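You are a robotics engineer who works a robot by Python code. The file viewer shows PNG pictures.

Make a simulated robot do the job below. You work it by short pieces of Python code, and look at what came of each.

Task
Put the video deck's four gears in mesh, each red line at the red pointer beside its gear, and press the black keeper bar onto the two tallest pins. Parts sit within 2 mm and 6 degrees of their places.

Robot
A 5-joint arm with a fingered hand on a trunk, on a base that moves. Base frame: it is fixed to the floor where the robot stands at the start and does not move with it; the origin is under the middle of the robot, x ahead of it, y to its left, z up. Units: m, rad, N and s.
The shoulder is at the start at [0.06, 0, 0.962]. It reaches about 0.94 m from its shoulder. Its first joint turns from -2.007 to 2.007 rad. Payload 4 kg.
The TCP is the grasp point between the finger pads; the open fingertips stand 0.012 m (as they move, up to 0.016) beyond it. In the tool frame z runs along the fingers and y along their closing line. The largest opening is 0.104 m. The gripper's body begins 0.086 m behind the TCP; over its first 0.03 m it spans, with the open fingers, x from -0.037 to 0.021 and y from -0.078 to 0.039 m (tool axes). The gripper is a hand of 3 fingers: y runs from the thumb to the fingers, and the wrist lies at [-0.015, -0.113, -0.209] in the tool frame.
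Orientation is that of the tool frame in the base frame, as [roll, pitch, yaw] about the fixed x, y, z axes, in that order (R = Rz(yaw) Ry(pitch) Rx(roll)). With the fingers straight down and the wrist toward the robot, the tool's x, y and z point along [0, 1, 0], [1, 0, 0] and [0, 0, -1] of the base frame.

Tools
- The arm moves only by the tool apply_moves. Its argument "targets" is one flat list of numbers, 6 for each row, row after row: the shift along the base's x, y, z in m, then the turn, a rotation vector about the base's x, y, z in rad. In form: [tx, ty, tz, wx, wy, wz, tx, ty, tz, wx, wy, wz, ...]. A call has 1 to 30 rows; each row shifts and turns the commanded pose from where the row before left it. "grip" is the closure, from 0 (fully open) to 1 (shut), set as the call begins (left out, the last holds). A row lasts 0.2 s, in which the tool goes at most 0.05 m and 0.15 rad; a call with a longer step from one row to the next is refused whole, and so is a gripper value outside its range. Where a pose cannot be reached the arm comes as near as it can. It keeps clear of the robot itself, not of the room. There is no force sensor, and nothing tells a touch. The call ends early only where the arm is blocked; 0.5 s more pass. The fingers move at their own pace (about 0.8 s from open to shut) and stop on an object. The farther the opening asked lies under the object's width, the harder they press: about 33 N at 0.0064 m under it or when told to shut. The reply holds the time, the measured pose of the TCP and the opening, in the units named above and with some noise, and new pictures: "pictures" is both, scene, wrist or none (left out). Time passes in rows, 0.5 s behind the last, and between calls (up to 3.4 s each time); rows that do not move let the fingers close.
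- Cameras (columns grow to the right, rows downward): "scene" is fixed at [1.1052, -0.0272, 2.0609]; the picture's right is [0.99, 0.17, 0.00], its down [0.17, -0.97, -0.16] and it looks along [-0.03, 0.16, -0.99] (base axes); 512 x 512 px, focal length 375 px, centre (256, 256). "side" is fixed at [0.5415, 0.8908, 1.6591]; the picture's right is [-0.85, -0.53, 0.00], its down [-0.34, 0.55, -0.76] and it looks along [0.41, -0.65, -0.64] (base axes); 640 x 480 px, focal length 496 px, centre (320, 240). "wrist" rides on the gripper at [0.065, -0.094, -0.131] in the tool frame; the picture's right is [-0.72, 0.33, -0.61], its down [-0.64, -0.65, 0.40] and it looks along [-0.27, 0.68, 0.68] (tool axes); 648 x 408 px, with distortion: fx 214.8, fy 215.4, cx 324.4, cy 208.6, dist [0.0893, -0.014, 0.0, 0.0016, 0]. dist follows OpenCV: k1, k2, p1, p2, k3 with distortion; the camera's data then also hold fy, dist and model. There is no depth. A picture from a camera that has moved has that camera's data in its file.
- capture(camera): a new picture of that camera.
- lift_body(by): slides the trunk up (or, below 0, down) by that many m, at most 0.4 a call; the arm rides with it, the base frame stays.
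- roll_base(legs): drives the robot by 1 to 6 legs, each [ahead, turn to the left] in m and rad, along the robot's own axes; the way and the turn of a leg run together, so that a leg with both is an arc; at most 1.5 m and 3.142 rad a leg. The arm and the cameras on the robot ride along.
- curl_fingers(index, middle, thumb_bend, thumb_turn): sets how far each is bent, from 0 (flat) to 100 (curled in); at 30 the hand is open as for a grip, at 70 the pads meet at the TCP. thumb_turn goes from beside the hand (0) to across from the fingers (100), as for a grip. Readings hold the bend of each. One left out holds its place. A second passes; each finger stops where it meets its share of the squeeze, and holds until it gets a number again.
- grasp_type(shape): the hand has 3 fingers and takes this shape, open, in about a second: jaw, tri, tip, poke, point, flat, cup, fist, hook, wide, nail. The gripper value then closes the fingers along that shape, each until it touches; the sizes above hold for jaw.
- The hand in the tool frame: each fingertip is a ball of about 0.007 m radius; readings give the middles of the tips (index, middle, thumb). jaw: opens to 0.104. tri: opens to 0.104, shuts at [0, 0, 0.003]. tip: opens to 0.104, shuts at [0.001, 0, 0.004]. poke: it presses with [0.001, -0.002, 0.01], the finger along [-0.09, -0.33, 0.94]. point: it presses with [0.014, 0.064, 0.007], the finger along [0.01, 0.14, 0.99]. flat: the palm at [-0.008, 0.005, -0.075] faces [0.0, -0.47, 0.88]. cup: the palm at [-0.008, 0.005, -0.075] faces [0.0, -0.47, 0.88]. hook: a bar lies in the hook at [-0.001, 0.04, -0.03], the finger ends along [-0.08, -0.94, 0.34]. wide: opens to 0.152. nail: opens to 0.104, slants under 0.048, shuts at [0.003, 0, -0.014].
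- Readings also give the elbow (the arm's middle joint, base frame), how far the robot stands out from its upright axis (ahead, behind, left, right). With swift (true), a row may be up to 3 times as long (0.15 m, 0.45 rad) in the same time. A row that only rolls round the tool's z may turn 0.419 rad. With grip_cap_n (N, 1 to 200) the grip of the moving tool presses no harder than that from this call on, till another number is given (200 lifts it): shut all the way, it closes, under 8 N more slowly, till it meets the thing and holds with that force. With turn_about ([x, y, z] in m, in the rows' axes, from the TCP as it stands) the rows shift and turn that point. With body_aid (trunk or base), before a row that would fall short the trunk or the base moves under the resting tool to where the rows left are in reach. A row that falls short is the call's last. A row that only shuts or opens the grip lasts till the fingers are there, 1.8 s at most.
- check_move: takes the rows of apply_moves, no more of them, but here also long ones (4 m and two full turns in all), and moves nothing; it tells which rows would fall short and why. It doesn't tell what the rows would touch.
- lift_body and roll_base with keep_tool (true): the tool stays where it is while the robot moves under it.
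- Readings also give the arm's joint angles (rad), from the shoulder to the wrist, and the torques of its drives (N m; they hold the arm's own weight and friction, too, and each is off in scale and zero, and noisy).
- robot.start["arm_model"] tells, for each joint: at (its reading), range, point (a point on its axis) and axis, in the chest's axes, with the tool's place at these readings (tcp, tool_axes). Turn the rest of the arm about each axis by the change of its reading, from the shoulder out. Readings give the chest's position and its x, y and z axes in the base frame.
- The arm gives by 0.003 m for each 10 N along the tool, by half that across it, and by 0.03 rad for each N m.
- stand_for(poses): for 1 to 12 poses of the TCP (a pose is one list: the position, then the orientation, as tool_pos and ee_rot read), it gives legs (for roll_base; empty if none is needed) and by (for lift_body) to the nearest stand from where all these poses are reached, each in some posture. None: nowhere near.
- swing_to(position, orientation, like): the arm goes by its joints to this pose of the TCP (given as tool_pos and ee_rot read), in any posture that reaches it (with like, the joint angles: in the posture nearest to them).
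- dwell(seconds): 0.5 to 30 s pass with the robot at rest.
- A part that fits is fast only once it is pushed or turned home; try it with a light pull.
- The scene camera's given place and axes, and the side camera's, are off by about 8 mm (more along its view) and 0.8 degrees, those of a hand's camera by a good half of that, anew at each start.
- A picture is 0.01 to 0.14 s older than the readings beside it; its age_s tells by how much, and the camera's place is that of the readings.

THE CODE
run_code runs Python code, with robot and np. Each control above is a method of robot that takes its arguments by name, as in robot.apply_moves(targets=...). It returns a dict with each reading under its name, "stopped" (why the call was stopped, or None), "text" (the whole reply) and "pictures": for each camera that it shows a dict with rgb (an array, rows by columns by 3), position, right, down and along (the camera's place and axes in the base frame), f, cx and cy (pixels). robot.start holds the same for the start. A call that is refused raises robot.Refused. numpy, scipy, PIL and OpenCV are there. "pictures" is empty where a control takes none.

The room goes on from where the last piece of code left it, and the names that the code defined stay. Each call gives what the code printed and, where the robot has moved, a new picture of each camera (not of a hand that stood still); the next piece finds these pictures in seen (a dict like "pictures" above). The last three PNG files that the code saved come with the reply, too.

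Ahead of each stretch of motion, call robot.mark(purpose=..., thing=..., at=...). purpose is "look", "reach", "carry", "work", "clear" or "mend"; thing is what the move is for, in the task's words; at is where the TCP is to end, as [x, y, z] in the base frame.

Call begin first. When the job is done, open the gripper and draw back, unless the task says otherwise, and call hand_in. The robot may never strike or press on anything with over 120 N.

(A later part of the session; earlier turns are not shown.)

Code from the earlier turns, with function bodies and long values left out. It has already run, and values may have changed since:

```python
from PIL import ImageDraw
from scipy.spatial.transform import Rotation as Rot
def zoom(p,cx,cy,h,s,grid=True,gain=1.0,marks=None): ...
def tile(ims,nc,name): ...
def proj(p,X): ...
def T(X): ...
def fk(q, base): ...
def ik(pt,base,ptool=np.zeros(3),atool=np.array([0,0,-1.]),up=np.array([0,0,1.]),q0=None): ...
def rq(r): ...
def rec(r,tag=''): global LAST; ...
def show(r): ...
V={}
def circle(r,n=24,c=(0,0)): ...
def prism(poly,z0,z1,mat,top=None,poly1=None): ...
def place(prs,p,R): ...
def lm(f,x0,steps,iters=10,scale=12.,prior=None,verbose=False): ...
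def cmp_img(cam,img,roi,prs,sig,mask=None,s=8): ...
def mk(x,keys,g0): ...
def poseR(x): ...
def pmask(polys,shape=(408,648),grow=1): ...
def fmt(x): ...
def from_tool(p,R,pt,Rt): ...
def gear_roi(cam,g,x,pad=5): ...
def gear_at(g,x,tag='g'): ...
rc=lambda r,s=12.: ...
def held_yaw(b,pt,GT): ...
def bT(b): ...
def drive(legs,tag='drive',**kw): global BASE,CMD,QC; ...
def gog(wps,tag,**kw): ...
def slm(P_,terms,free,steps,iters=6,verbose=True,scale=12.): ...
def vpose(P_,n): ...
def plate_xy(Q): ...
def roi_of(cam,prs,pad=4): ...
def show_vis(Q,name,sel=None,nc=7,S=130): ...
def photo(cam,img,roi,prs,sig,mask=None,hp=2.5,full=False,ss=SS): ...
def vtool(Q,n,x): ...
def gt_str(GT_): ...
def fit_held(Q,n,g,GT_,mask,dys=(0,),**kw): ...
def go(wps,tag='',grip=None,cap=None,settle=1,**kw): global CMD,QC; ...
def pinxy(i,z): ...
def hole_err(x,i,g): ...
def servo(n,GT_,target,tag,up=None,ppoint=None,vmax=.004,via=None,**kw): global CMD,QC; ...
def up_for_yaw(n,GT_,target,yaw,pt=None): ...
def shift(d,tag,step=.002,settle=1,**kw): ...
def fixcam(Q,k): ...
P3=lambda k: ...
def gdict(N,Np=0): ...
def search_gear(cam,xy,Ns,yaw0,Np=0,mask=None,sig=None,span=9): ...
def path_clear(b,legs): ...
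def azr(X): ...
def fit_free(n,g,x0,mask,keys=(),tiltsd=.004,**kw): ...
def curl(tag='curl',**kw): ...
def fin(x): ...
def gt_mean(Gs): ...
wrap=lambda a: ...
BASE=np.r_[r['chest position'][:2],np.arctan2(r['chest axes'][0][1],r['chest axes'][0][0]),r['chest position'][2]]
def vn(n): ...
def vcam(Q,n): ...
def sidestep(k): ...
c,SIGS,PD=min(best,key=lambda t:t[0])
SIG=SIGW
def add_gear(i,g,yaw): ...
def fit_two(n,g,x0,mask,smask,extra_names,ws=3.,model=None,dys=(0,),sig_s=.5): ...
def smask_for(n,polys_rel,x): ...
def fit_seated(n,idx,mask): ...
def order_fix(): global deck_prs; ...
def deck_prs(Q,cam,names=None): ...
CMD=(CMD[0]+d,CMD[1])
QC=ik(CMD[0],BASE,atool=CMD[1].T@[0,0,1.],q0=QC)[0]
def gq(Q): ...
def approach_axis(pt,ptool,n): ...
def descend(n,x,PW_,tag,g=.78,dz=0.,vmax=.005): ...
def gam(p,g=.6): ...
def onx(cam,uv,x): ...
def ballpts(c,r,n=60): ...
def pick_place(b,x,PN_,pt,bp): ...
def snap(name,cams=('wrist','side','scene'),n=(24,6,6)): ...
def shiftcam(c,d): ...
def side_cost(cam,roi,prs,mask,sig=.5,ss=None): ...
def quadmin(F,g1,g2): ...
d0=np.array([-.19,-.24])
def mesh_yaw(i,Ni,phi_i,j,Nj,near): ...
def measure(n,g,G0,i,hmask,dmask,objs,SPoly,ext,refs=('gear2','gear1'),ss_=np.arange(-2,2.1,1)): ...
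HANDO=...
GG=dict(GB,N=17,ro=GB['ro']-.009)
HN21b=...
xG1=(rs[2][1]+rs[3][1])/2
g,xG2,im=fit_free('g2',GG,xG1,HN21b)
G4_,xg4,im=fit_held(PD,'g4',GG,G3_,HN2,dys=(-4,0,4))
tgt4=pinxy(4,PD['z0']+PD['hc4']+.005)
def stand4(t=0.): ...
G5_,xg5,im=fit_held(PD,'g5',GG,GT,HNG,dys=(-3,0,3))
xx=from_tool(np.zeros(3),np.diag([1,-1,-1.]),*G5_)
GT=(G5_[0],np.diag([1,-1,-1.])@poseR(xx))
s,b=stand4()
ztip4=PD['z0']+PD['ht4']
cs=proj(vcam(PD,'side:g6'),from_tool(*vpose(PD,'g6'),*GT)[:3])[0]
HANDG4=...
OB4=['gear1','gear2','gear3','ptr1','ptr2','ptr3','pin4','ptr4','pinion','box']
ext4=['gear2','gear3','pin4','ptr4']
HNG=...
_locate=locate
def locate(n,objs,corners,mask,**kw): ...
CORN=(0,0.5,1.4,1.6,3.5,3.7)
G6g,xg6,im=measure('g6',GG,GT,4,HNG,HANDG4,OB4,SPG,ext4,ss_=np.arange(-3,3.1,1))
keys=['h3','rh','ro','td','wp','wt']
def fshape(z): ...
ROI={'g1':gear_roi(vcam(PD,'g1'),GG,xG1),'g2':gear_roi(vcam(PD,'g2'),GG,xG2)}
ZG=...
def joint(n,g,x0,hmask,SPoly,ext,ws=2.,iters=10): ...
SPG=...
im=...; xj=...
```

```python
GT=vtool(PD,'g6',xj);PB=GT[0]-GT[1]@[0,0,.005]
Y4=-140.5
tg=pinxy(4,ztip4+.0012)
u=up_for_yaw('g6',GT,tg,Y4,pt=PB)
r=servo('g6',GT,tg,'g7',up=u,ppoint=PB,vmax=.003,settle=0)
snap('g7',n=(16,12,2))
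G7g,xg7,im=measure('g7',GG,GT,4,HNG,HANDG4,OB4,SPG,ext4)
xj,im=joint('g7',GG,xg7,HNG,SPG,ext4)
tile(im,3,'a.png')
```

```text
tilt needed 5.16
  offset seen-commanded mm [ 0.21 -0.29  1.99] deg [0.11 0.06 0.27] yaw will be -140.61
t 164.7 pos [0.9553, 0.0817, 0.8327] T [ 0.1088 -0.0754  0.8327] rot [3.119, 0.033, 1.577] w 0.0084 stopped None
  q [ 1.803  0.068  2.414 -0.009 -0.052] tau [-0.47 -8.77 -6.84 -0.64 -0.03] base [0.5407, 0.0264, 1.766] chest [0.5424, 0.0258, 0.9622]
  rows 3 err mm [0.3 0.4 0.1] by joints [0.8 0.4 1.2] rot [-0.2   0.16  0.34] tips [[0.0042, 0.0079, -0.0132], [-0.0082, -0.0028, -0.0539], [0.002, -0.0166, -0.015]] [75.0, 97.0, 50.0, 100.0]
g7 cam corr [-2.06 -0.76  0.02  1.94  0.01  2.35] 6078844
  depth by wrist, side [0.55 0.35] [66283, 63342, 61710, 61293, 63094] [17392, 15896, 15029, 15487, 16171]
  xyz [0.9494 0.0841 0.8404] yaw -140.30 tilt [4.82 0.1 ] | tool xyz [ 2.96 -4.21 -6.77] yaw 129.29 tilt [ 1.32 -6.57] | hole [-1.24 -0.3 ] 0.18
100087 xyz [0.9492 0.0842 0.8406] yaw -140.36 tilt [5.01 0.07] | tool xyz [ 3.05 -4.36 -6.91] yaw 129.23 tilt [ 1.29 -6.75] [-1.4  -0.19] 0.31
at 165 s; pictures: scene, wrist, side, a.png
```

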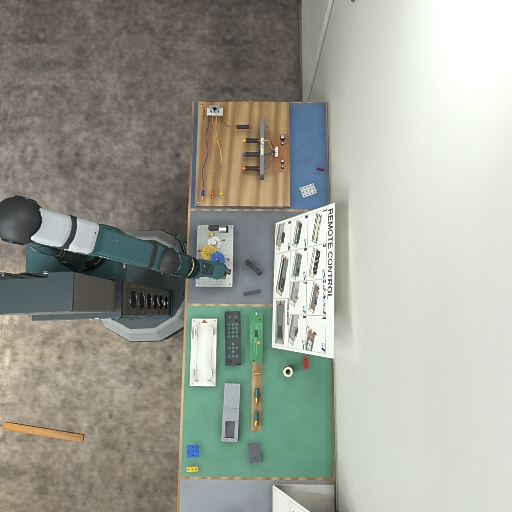

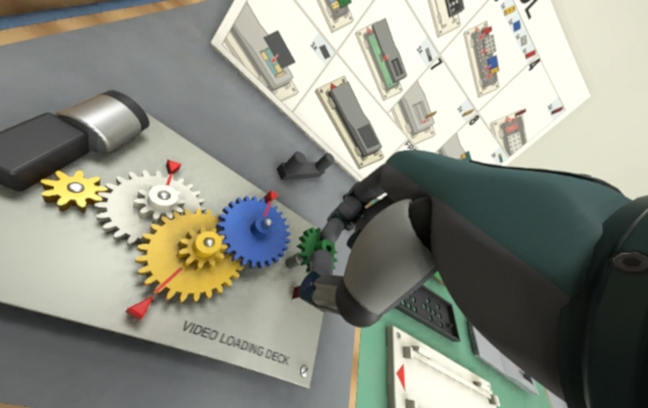

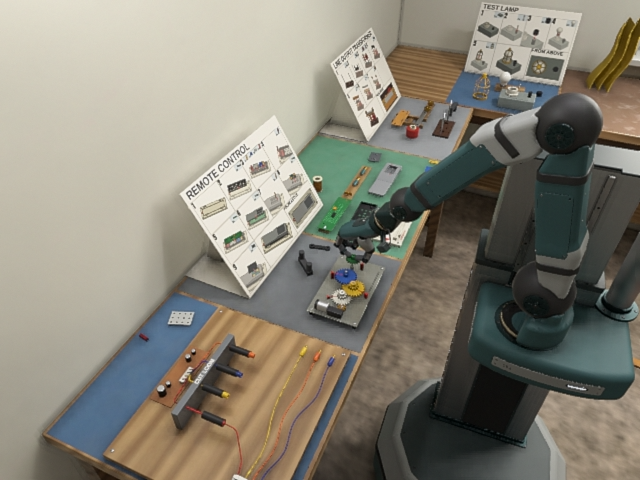

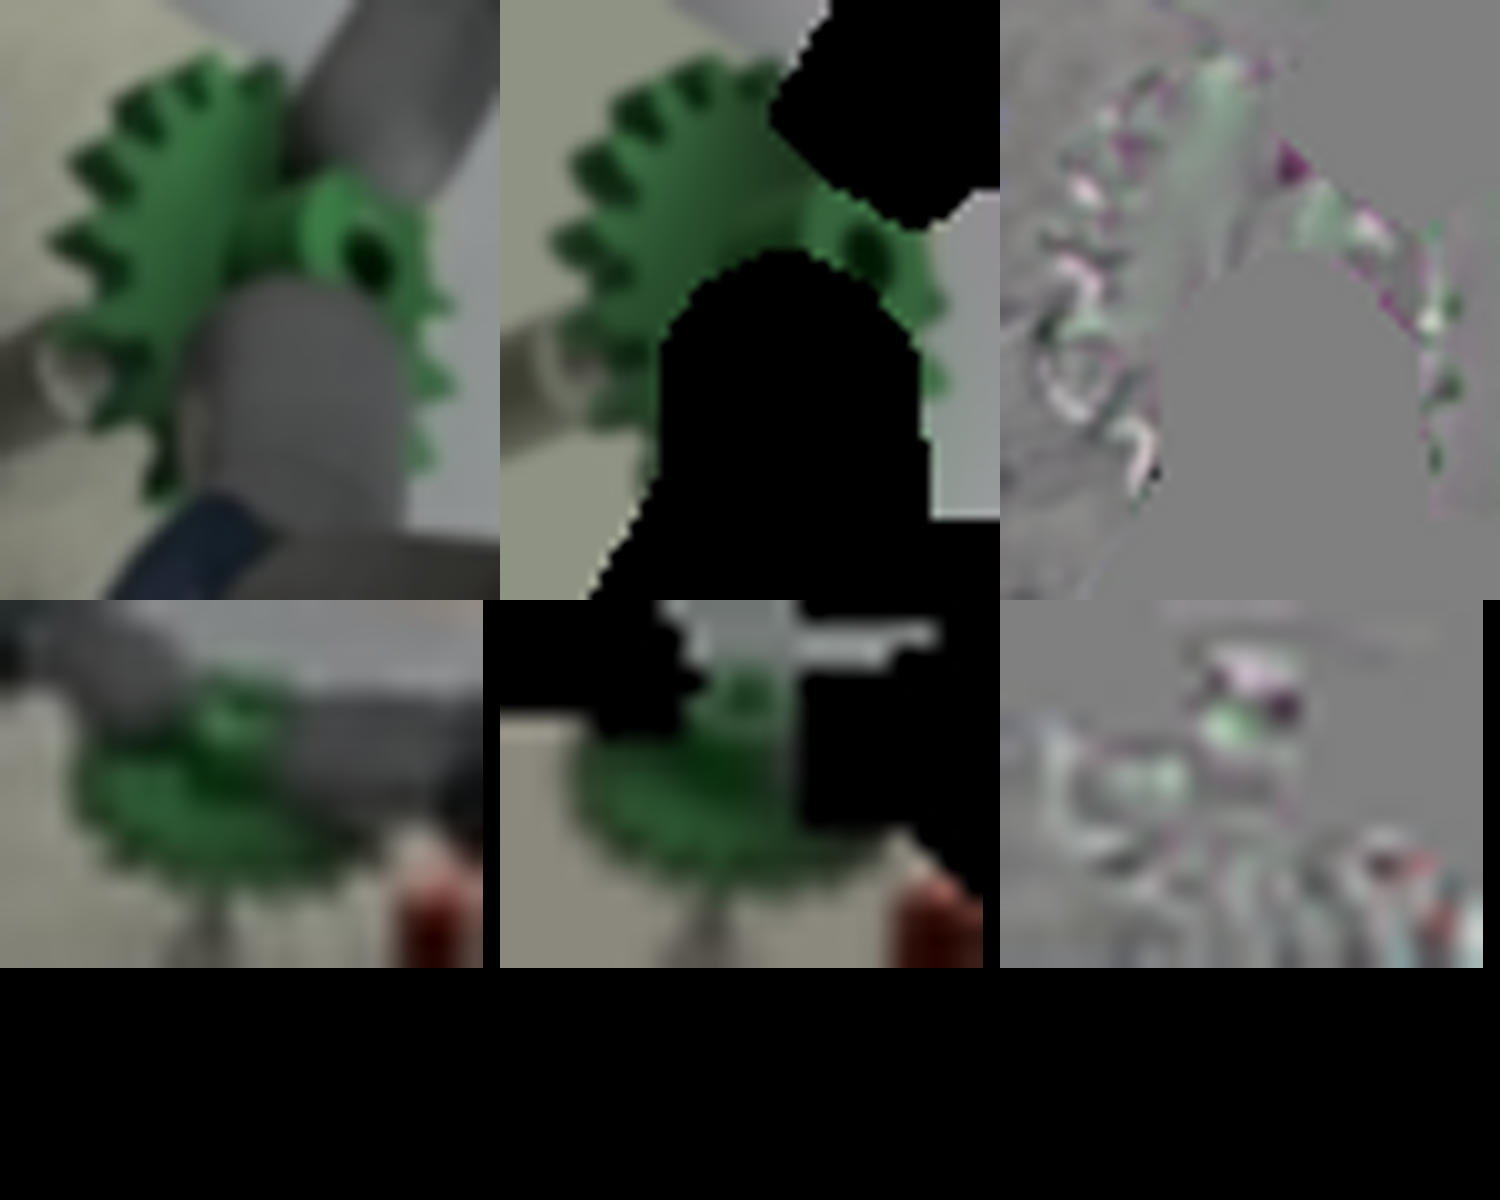

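```python
GT=gt_mean([G7g,vtool(PD,'g7',xj)])
def rows_keep(ds,tag,grip=None,cap=None):
    """straight shifts of the TCP, the tool's tilt kept"""
    global CMD,QC
    at=CMD[1].T@[0,0,1.];rows=[];pp,RR=CMD;q=QC;p0=CMD[0].copy()
    for d in ds:
        q,p,R,e=ik(p0+np.asarray(d),BASE,np.zeros(3),at,q0=q);assert e<3e-4;rows.append(np.r_[p-pp,Rot.from_matrix(R@RR.T).as_rotvec()]);pp,RR=p,R
    a={'targets':[float(v) for v in np.ravel(rows)]}
    if grip is not None: a['grip']=grip
    if cap is not None: a['grip_cap_n']=cap
    r=rec(robot.apply_moves(**a),tag);CMD=(pp,RR);QC=q;show(r);print('  by joints',((fk(rq(r),BASE)[0]-pp)*1e3).round(1),r['fingertips'],[l for l in r['text'].split('\n') if l.split(':')[0] not in robot.start and not l.startswith('shape')]);return r
r=rows_keep(np.array([[1.2,.25,0],[1.3,.25,-.5],[1.3,.3,-2],[1.3,.4,-4.2]])*1e-3,'g8')
snap('g8',n=(16,12,2))
G8g,xg8,im=measure('g8',GG,GT,4,HNG,HANDG4,OB4,SPG,ext4)
tile(im,3,'a.png')
```

```text
t 165.9 pos [0.9557, 0.0829, 0.8286] T [ 0.1094 -0.0743  0.8286] rot [3.119, 0.03, 1.574] w 0.0085 stopped None
  q [ 1.801  0.084  2.412 -0.023 -0.052] tau [-0.44 -8.86 -6.39 -0.79  0.01] base [0.5407, 0.0264, 1.766] chest [0.5424, 0.0258, 0.9622]
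  by joints [1.2 0.8 1. ] [[0.0042, 0.0079, -0.0132], [-0.0082, -0.0028, -0.0539], [0.002, -0.0166, -0.015]] ["joints allow a turn about the tool's z of: [0.0, 0.0]"]
g8 cam corr [-1.97 -1.    0.66  1.49  1.09  1.37] 6416142
  depth by wrist, side [-0.42  0.86] [65957, 64262, 63806, 65770, 68730] [17861, 16605, 15922, 15434, 16040]
  xyz [0.9514 0.0842 0.8366] yaw -140.32 tilt [ 2.   -0.56] | tool xyz [ 2.5  -4.04 -6.69] yaw 129.24 tilt [ 0.62 -3.77] | hole [ 0.83 -0.46] -3.7
at 166 s; pictures: scene, wrist, side, a.png
```

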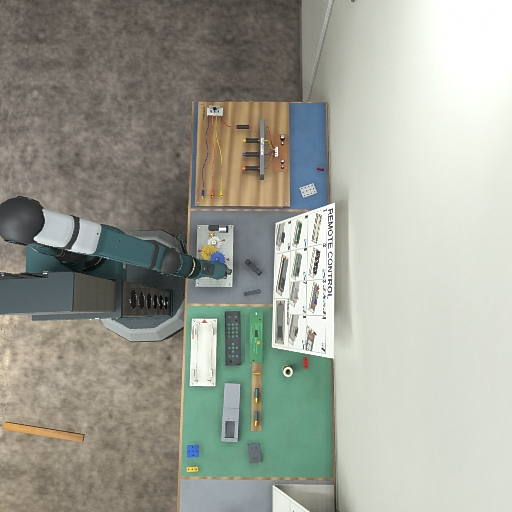

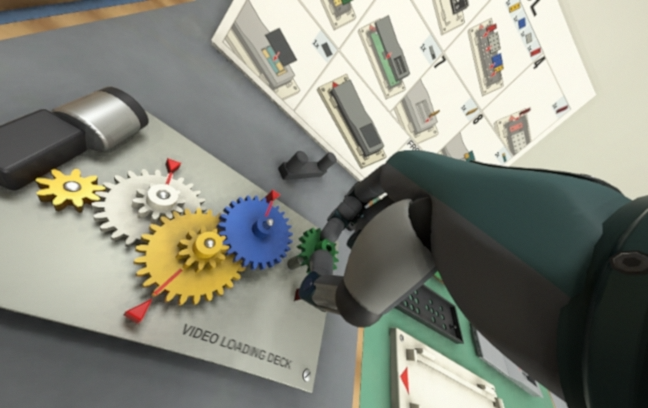

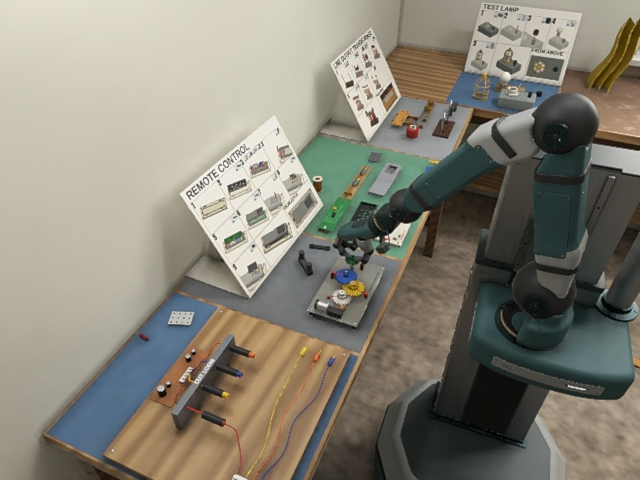

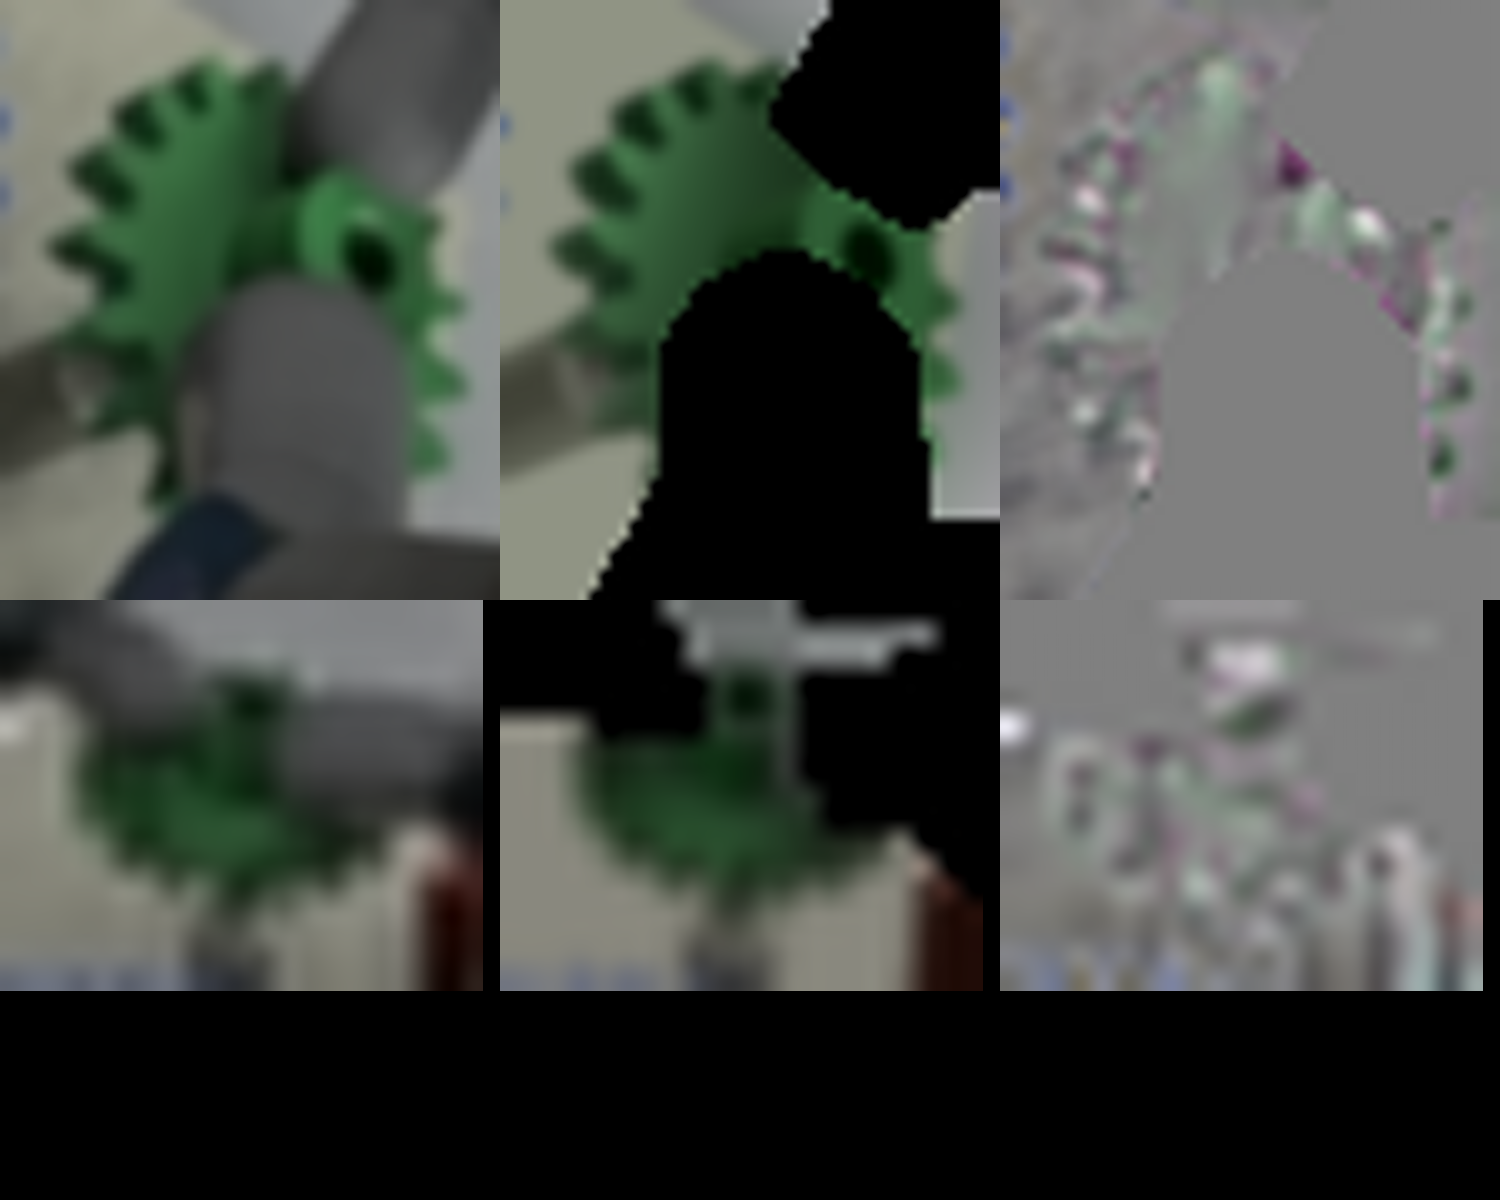

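```python
r=shift([-.0003,.0004,-.011],'g9',step=.003,settle=0)
snap('g9',n=(16,12,2))
G9g,xg9,im=measure('g9',GG,G8g,4,HNG,HANDG4,OB4,SPG,ext4)
fit_seated('g9',[3],HANDG4);print(mesh_yaw(3,26,np.degrees(PD['ga3']),4,17,-140))
tile(im[:3]+[zoom(V['g9']['wrist'],300,245,35,8),im[3]],3,'a.png')
```

```text
t 167.1 pos [0.9567, 0.083, 0.8184] T [ 0.1104 -0.0744  0.8184] rot [3.118, 0.032, 1.576] w 0.0088 stopped None
  q [ 1.801  0.112  2.421 -0.061 -0.052] tau [-0.72 -9.25 -6.24 -0.79  0.  ] base [0.5407, 0.0264, 1.766] chest [0.5424, 0.0258, 0.9622]
  rows 5 err mm [0.7 0.9 1. ] by joints [1.3 0.4 1.3] rot [-0.2   0.1   0.35] tips [[0.0042, 0.0079, -0.0132], [-0.0082, -0.0028, -0.0539], [0.002, -0.0166, -0.015]] [75.0, 97.0, 50.0, 100.0]
g9 cam corr [-1.69 -0.86  0.59  2.33  0.74  1.87] 6837818
  depth by wrist, side [-0.94 -0.87] [109425, 108759, 109394, 110864, 113800] [17751, 17175, 17572, 18170, 18512]
  xyz [0.9509 0.0846 0.8266] yaw -140.34 tilt [ 0.9  -0.16] | tool xyz [ 2.7  -4.5  -7.45] yaw 129.21 tilt [ 1.11 -2.63] | hole [ 0.33 -0.19] -13.7
gear 3 off pin mm [-0.28  0.27  0.98] line-pointer deg 0.32 tilt [0.27 0.17]
-140.5862361540103
at 167 s; pictures: scene, wrist, side, a.png
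```

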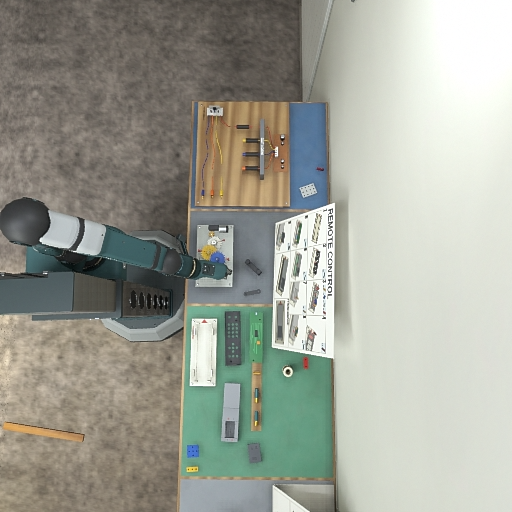

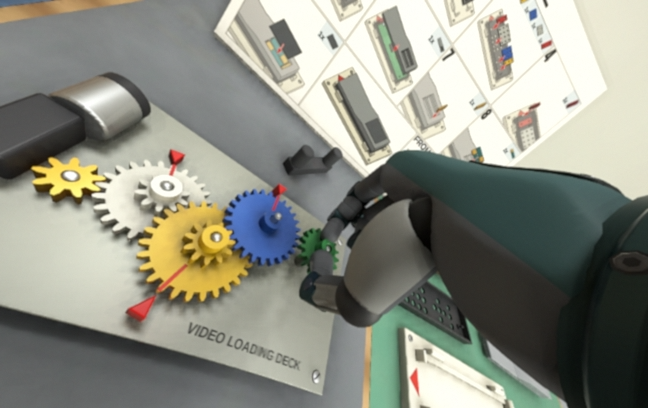

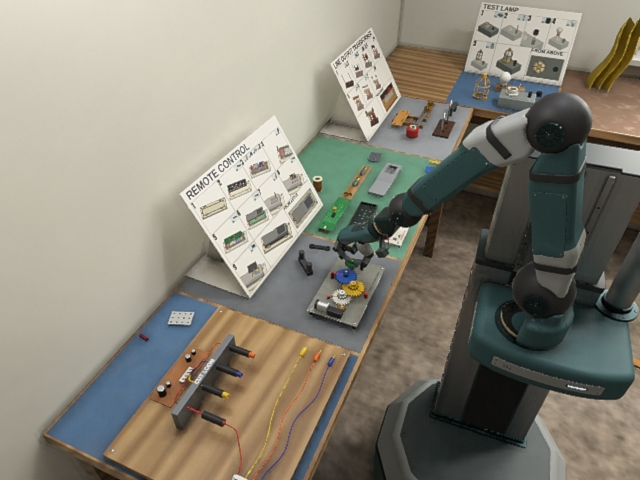

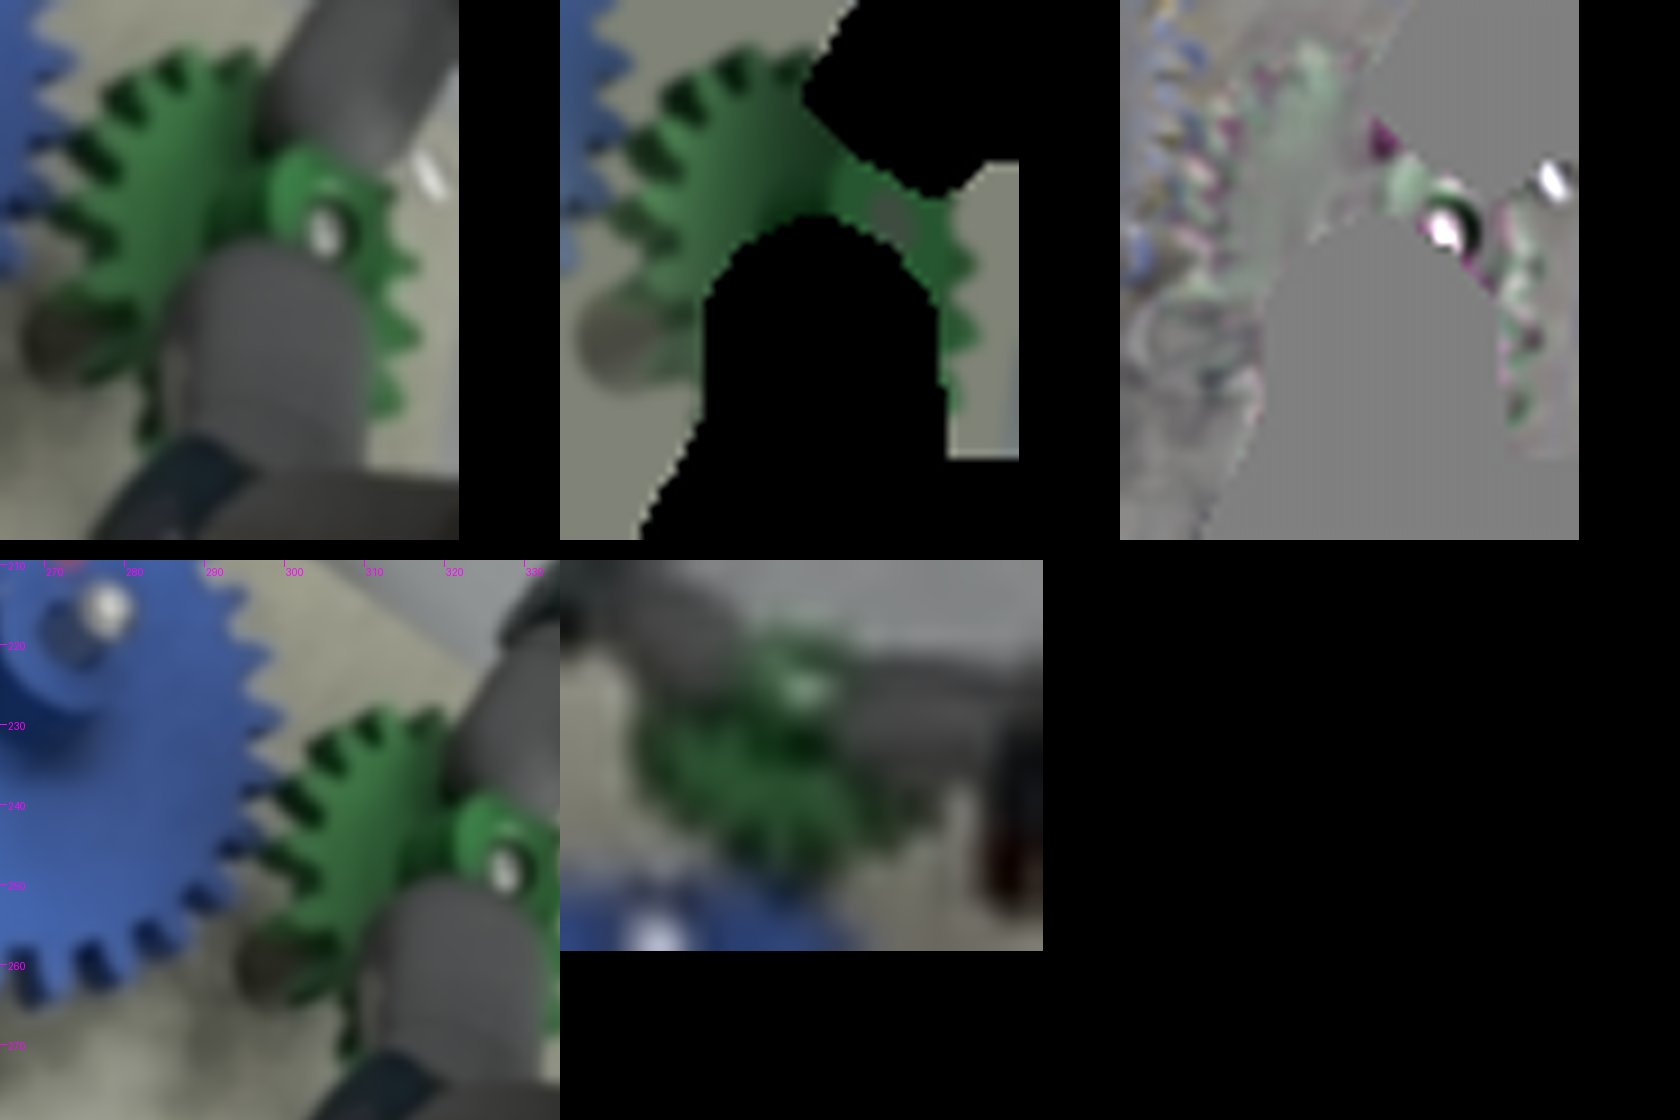

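```python
r=shift([-.0001,0,-.0077],'g10',step=.002,settle=0)
snap('g10',n=(16,12,2))
G10g,xg10,im=measure('g10',GG,G9g,4,HNG,HANDG4,OB4,SPG,ext4)
tile(im[:3]+[zoom(V['g10']['wrist'],300,245,35,8),im[3]],3,'a.png')
```

```text
t 168.6 pos [0.9558, 0.0821, 0.8117] T [ 0.1094 -0.0751  0.8117] rot [3.118, 0.032, 1.576] w 0.0087 stopped None
  q [ 1.803  0.133  2.426 -0.086 -0.052] tau [-0.68 -8.24 -4.97 -0.34 -0.04] base [0.5407, 0.0264, 1.766] chest [0.5424, 0.0258, 0.9623]
  rows 5 err mm [-0.1 -0.   2. ] by joints [ 1.  -0.5  1.3] rot [-0.2   0.16  0.23] tips [[0.0042, 0.0079, -0.0132], [-0.0082, -0.0028, -0.0539], [0.0031, -0.016, -0.0151]] [75.0, 98.0, 50.0, 100.0]
g10 cam corr [-1.66 -1.04  0.41  0.82  0.29  1.77] 7277279
  depth by wrist, side [-0.54 -0.01] [110532, 109767, 109893, 110626, 111953] [12880, 12321, 12169, 12370, 12871]
  xyz [0.9507 0.0841 0.8186] yaw -140.92 tilt [ 1.15 -0.31] | tool xyz [ 3.29 -4.43 -7.45] yaw 128.74 tilt [ 0.93 -2.95] | hole [ 0.13 -0.58] -21.64
at 169 s; pictures: scene, wrist, side, a.png
```

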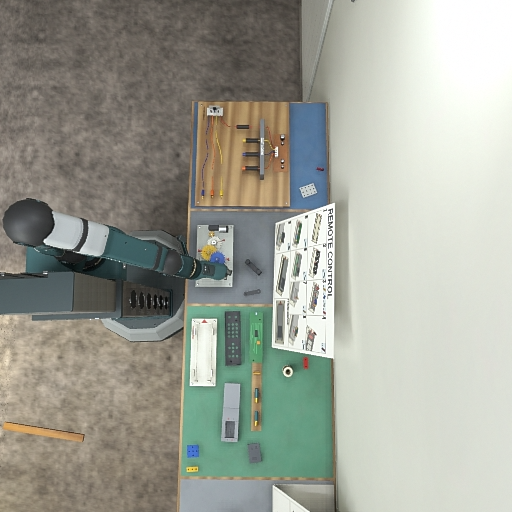

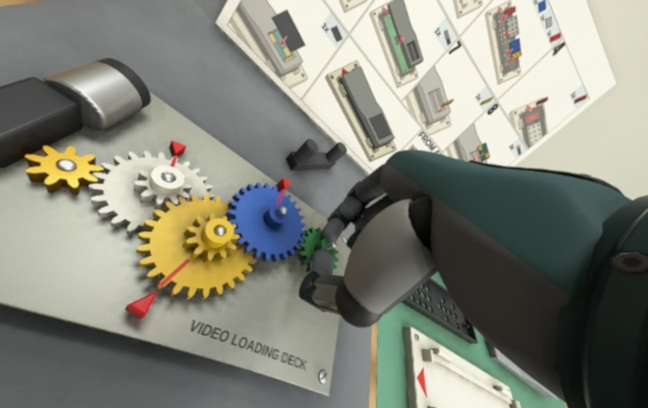

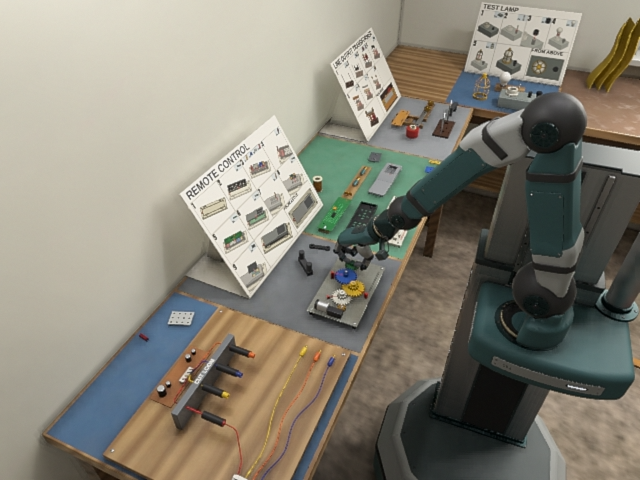

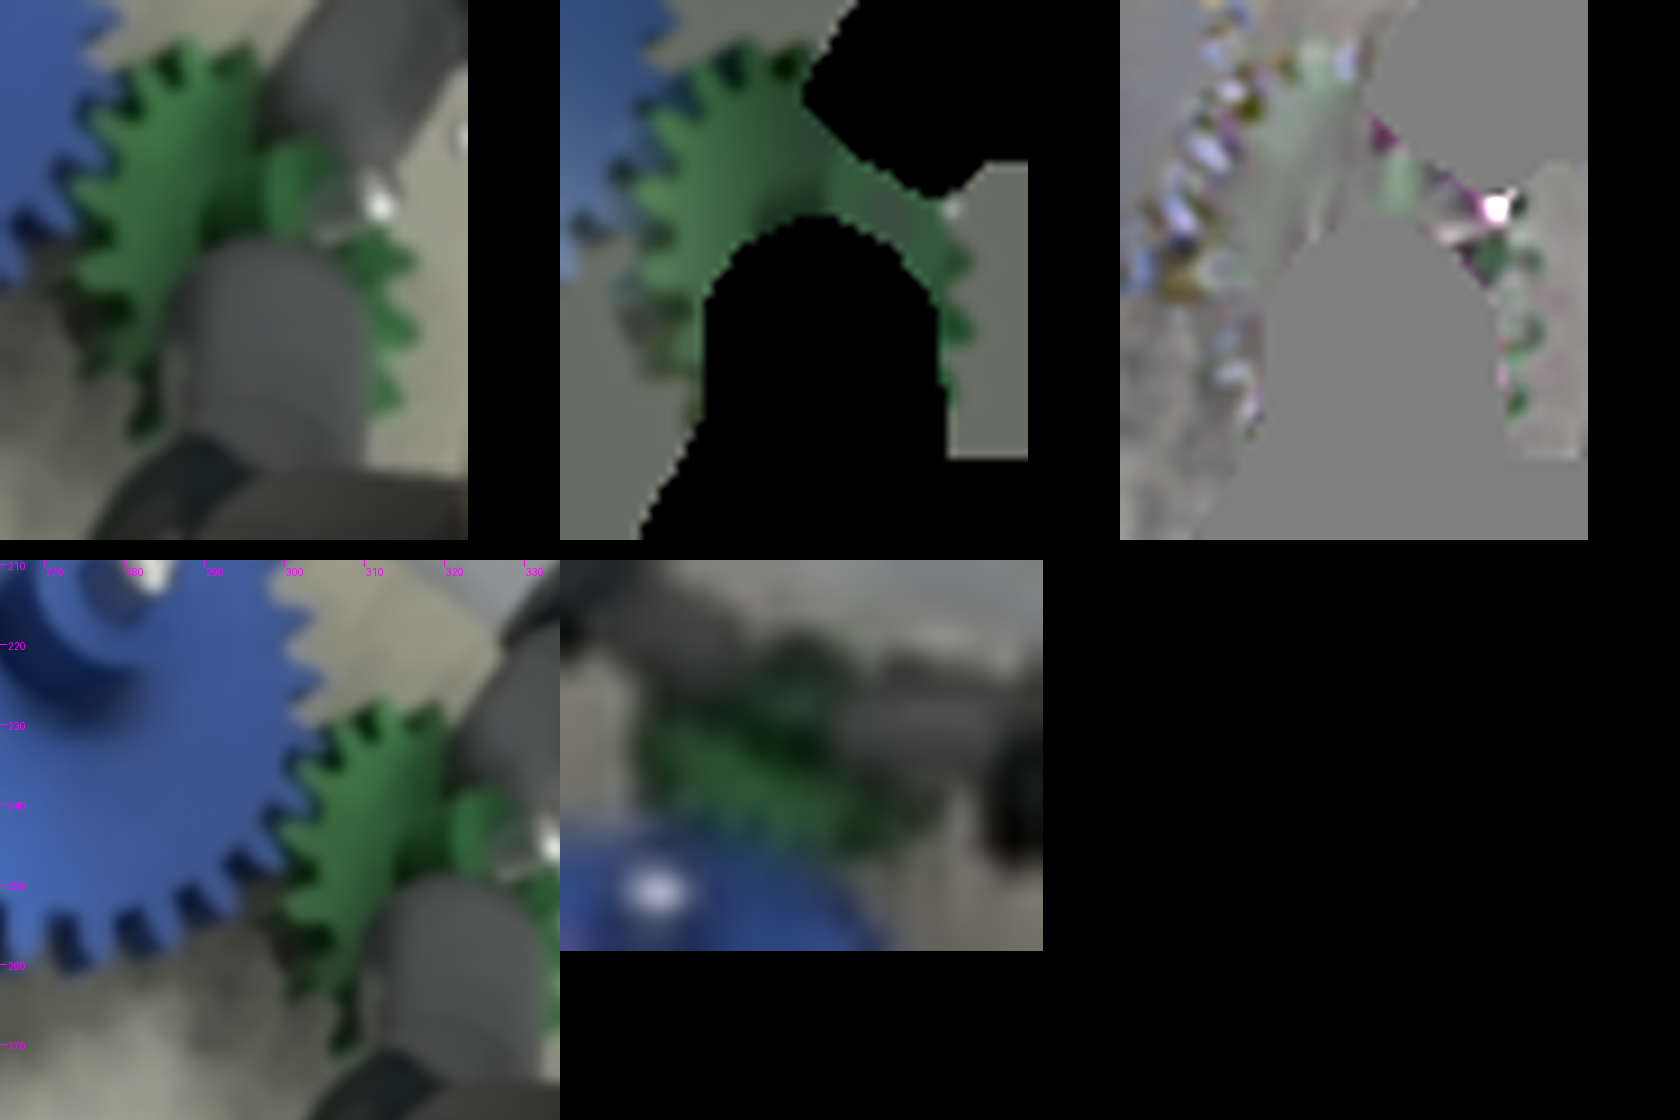

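```python
print({k:round(v,4) for k,v in PD.items() if k.startswith('Pk')})
kc=np.array([1.0758,0.038,.786]);ims=[];KV=[]
for n in V:
    if n=='start' or 'cmd' not in V[n]: continue
    cm=vcam(PD,n);d=kc-cm['position']
    if d@cm['along']<.03: continue
    c=proj(cm,kc)[0]
    if -10<c[0]<640 and 0<c[1]<400 and np.linalg.norm(d)<.36 and HANDO[int(np.clip(c[1],0,407)),int(np.clip(c[0],0,647))]>0:
        KV.append(n);im=zoom(gam(cm,.6),c[0],c[1],48,4);ImageDraw.Draw(im).text((180,20),n+' %.2f'%np.linalg.norm(d),fill=(255,255,0));ims.append(im)
print(KV);tile(ims,5,'a.png')
```

```text
{'PkWx': np.float64(1.0555), 'PkWy': np.float64(0.0299), 'PkWz': np.float64(0.7872), 'PkEx': np.float64(1.0963), 'PkEy': np.float64(0.045), 'PkEz': np.float64(0.7872)}
['w3', 'w9', 'w10', 'y9', 'y10', 'y11', 'y12', 'y13', 'y14', 'b5', 'n8', 'n9', 'n10', 'n11', 'n12', 'n13']
at 169 s; pictures: a.png
```

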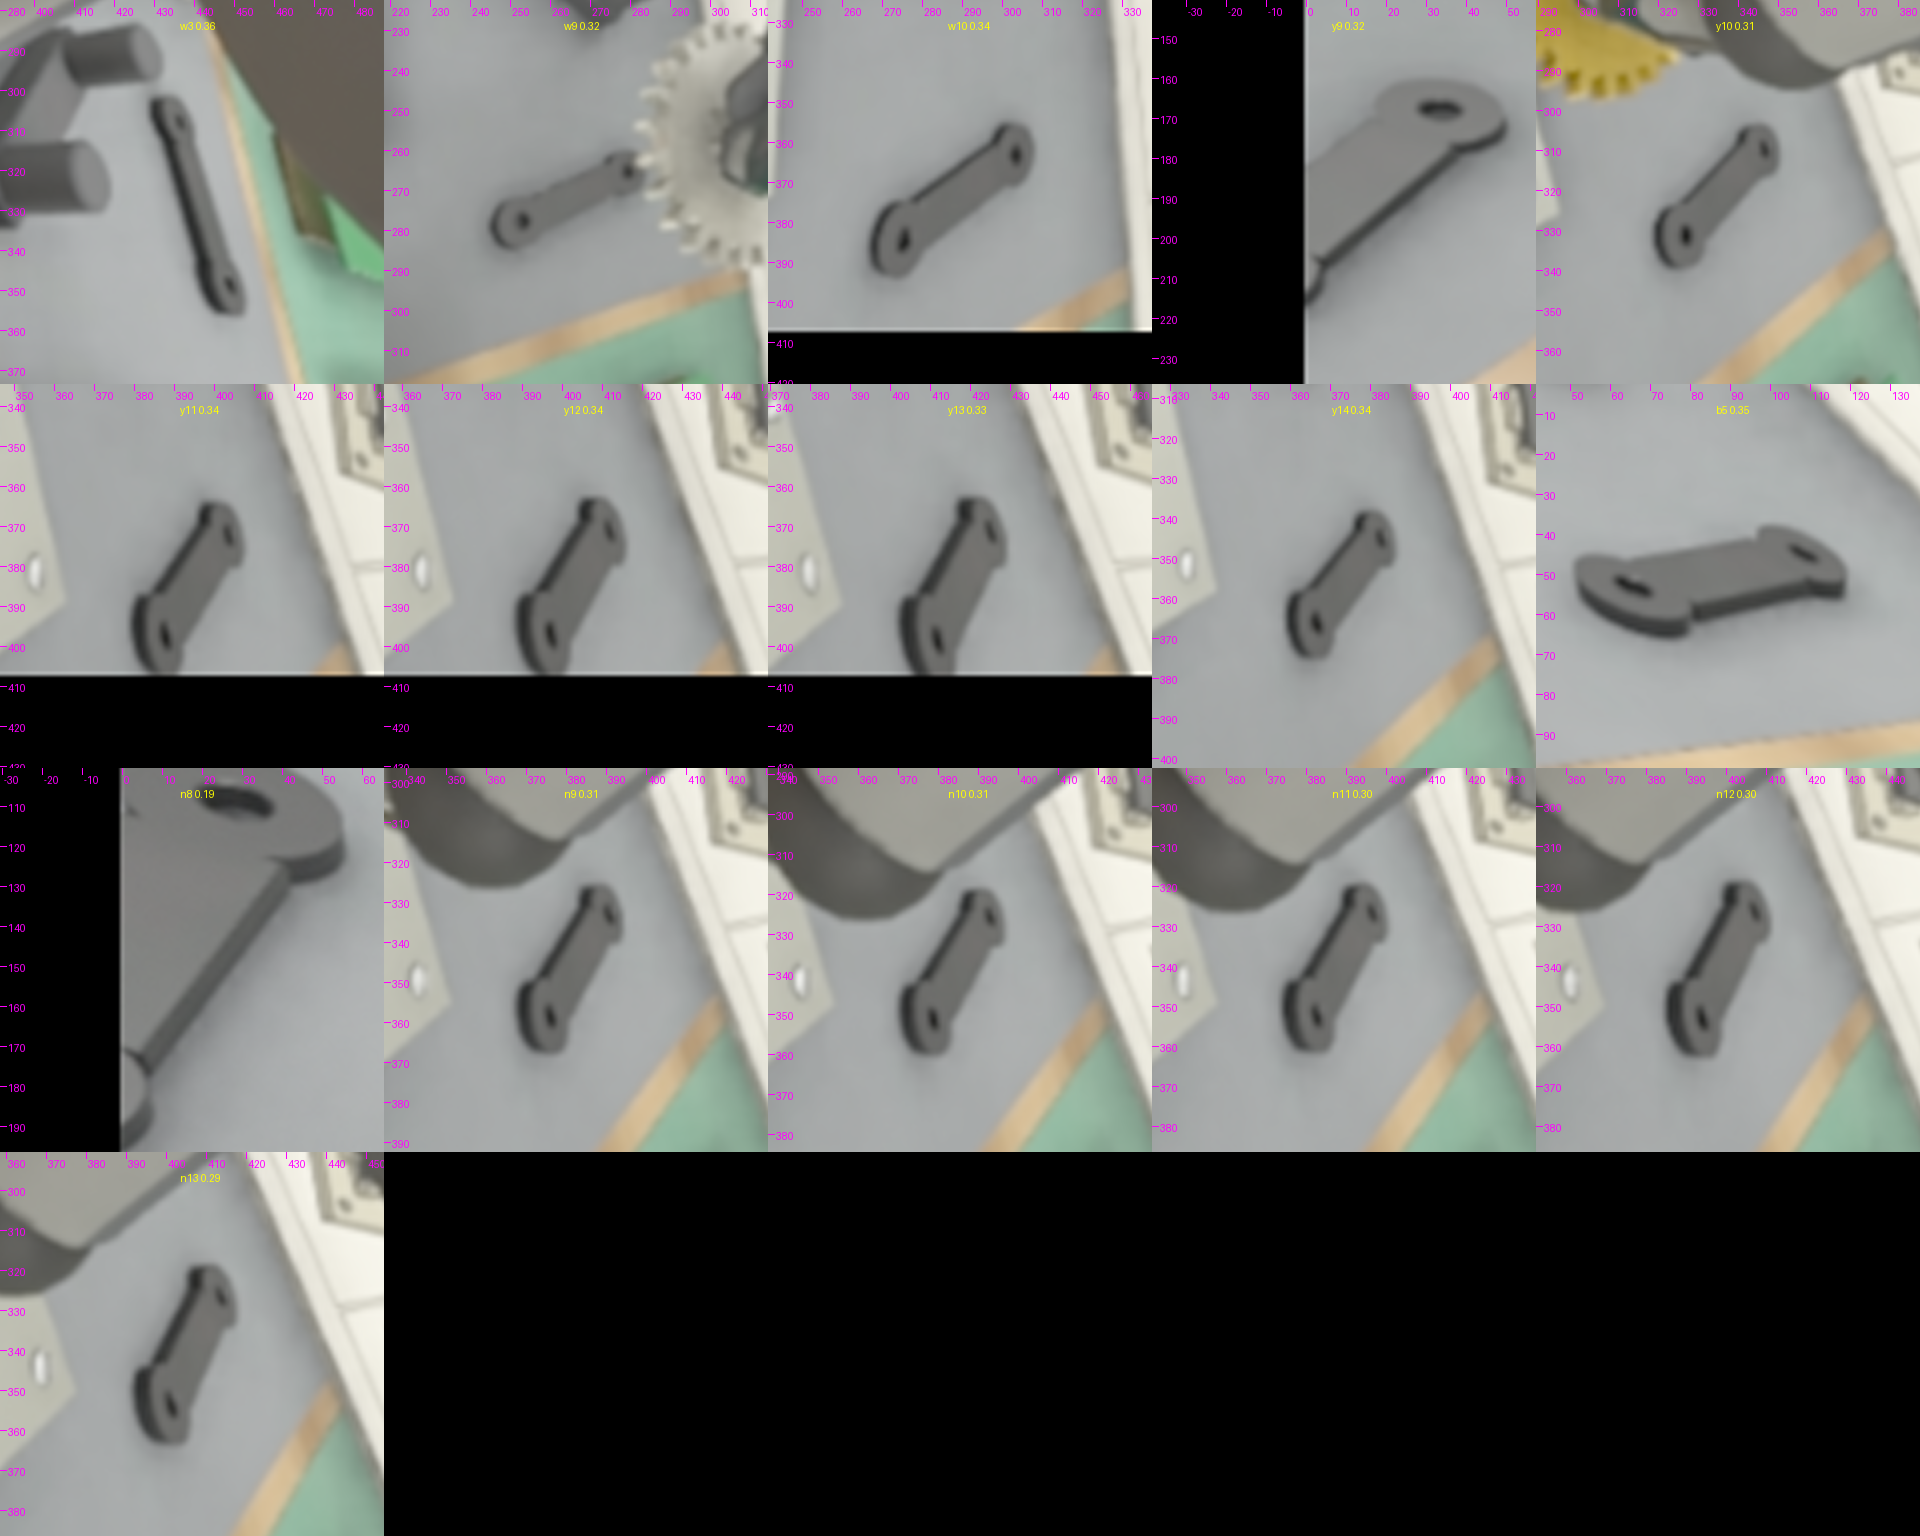

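```python
def keeper_poly(k,n=14):
    a0=np.arcsin(k['w']/2/k['Rb']);a=np.linspace(-(np.pi-a0),np.pi-a0,2*n);e=np.c_[k['L']/2+k['Rb']*np.cos(a),k['Rb']*np.sin(a)]
    return np.vstack([e,-e])
def keeper_at(k,x,tag='k'):
    R=poseR(x);P_=[prism(keeper_poly(k),-k['t'],0,tag+'s',tag+'top')]
    for s in(-1,1): P_.append(prism(circle(k['rh'],16,(s*k['L']/2,0)),0,0,None,tag+'hole'))
    return place(P_,x[:3],R)
K=dict(L=.0433,Rb=.009,w=.013,t=.004,rh=.0026)
xK=np.array([1.0759,0.0375,.7855,np.radians(20.4),0,0])
use=['w3','w10','y9','y10','y14','b5','n8','n9','n13'];kk=['L','Rb','w','t','rh']
ROI={n:roi_of(vcam(PD,n),keeper_at(K,xK),7) for n in use}
ONE=np.ones((408,648),np.float32)
Q={'k'+k:K[k] for k in kk};Q.update(kx=xK[0],ky=xK[1],kz=xK[2],ka=xK[3])
for n in use: Q['su'+n]=0.;Q['sv'+n]=0.
def kterm(n):
    cm=vcam(PD,n)
    def f(Q): return photo(shiftcam(cm,(Q['su'+n],Q['sv'+n])),cm['f32'],ROI[n],keeper_at({k:Q['k'+k] for k in kk},np.array([Q['kx'],Q['ky'],Q['kz'],Q['ka'],0,0])),SIG,ONE,ss=8)
    return f
terms=[(kterm(n),['k'+k for k in kk]+['kx','ky','kz','ka','su'+n,'sv'+n],True) for n in use]
for n in use:
    f=terms[use.index(n)][0];g_=np.arange(-4,4.1,1);_,Q['su'+n],Q['sv'+n]=min((rc(f(dict(Q,**{'su'+n:a,'sv'+n:b}))),a,b) for a in g_ for b in g_)
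terms+=[((lambda Q,n=n:np.array([Q['su'+n],Q['sv'+n]])*(40/(.3 if n in('w3','w10','y14','n9','n13') else 1.5))),['su'+n,'sv'+n],False) for n in use]
Q,c,sd=slm(Q,terms,list(Q),lambda k:.25 if k[0]=='s' else (.006 if k=='ka' else 2.5e-4),iters=14,verbose=False)
print({k:round(v*(1e3 if k[0]=='k' else 1),2) for k,v in Q.items()})
K={k:Q['k'+k] for k in kk};xK=np.array([Q['kx'],Q['ky'],Q['kz'],Q['ka'],0,0]);print(fmt(xK),T(xK[:3]),azr(xK))
ims=[]
for n in use:
    cm=shiftcam(vcam(PD,n),(Q['su'+n],Q['sv'+n]));t=cmp_img(cm,cm['f32'],ROI[n],keeper_at(K,xK),SIG,ONE,s=max(2,int(300/max(ROI[n][2]-ROI[n][0],ROI[n][3]-ROI[n][1]))));ims+=t[:2]
tile(ims,6,'a.png')
```

```text
{'kL': np.float64(42.8), 'kRb': np.float64(7.96), 'kw': np.float64(11.58), 'kt': np.float64(5.32), 'krh': np.float64(2.6), 'kx': np.float64(1074.94), 'ky': np.float64(37.96), 'kz': np.float64(787.59), 'ka': np.float64(350.52), 'suw3': np.float64(0.61), 'svw3': np.float64(-0.02), 'suw10': np.float64(0.17), 'svw10': np.float64(0.24), 'suy9': np.float64(2.12), 'svy9': np.float64(-1.24), 'suy10': np.float64(-1.2), 'svy10': np.float64(-1.58), 'suy14': np.float64(0.2), 'svy14': np.float64(0.2), 'sub5': np.float64(0.32), 'svb5': np.float64(-0.41), 'sun8': np.float64(-0.56), 'svn8': np.float64(-1.53), 'sun9': np.float64(-0.27), 'svn9': np.float64(-0.09), 'sun13': np.float64(-0.61), 'svn13': np.float64(-0.22)}
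xyz [1.0749 0.038  0.7876] yaw 20.08 tilt [0. 0.] [ 0.2197 -0.1381  0.7876] (np.float64(-14.274433698041378), np.float64(0.5461282428230646))
at 169 s; pictures: a.png
```

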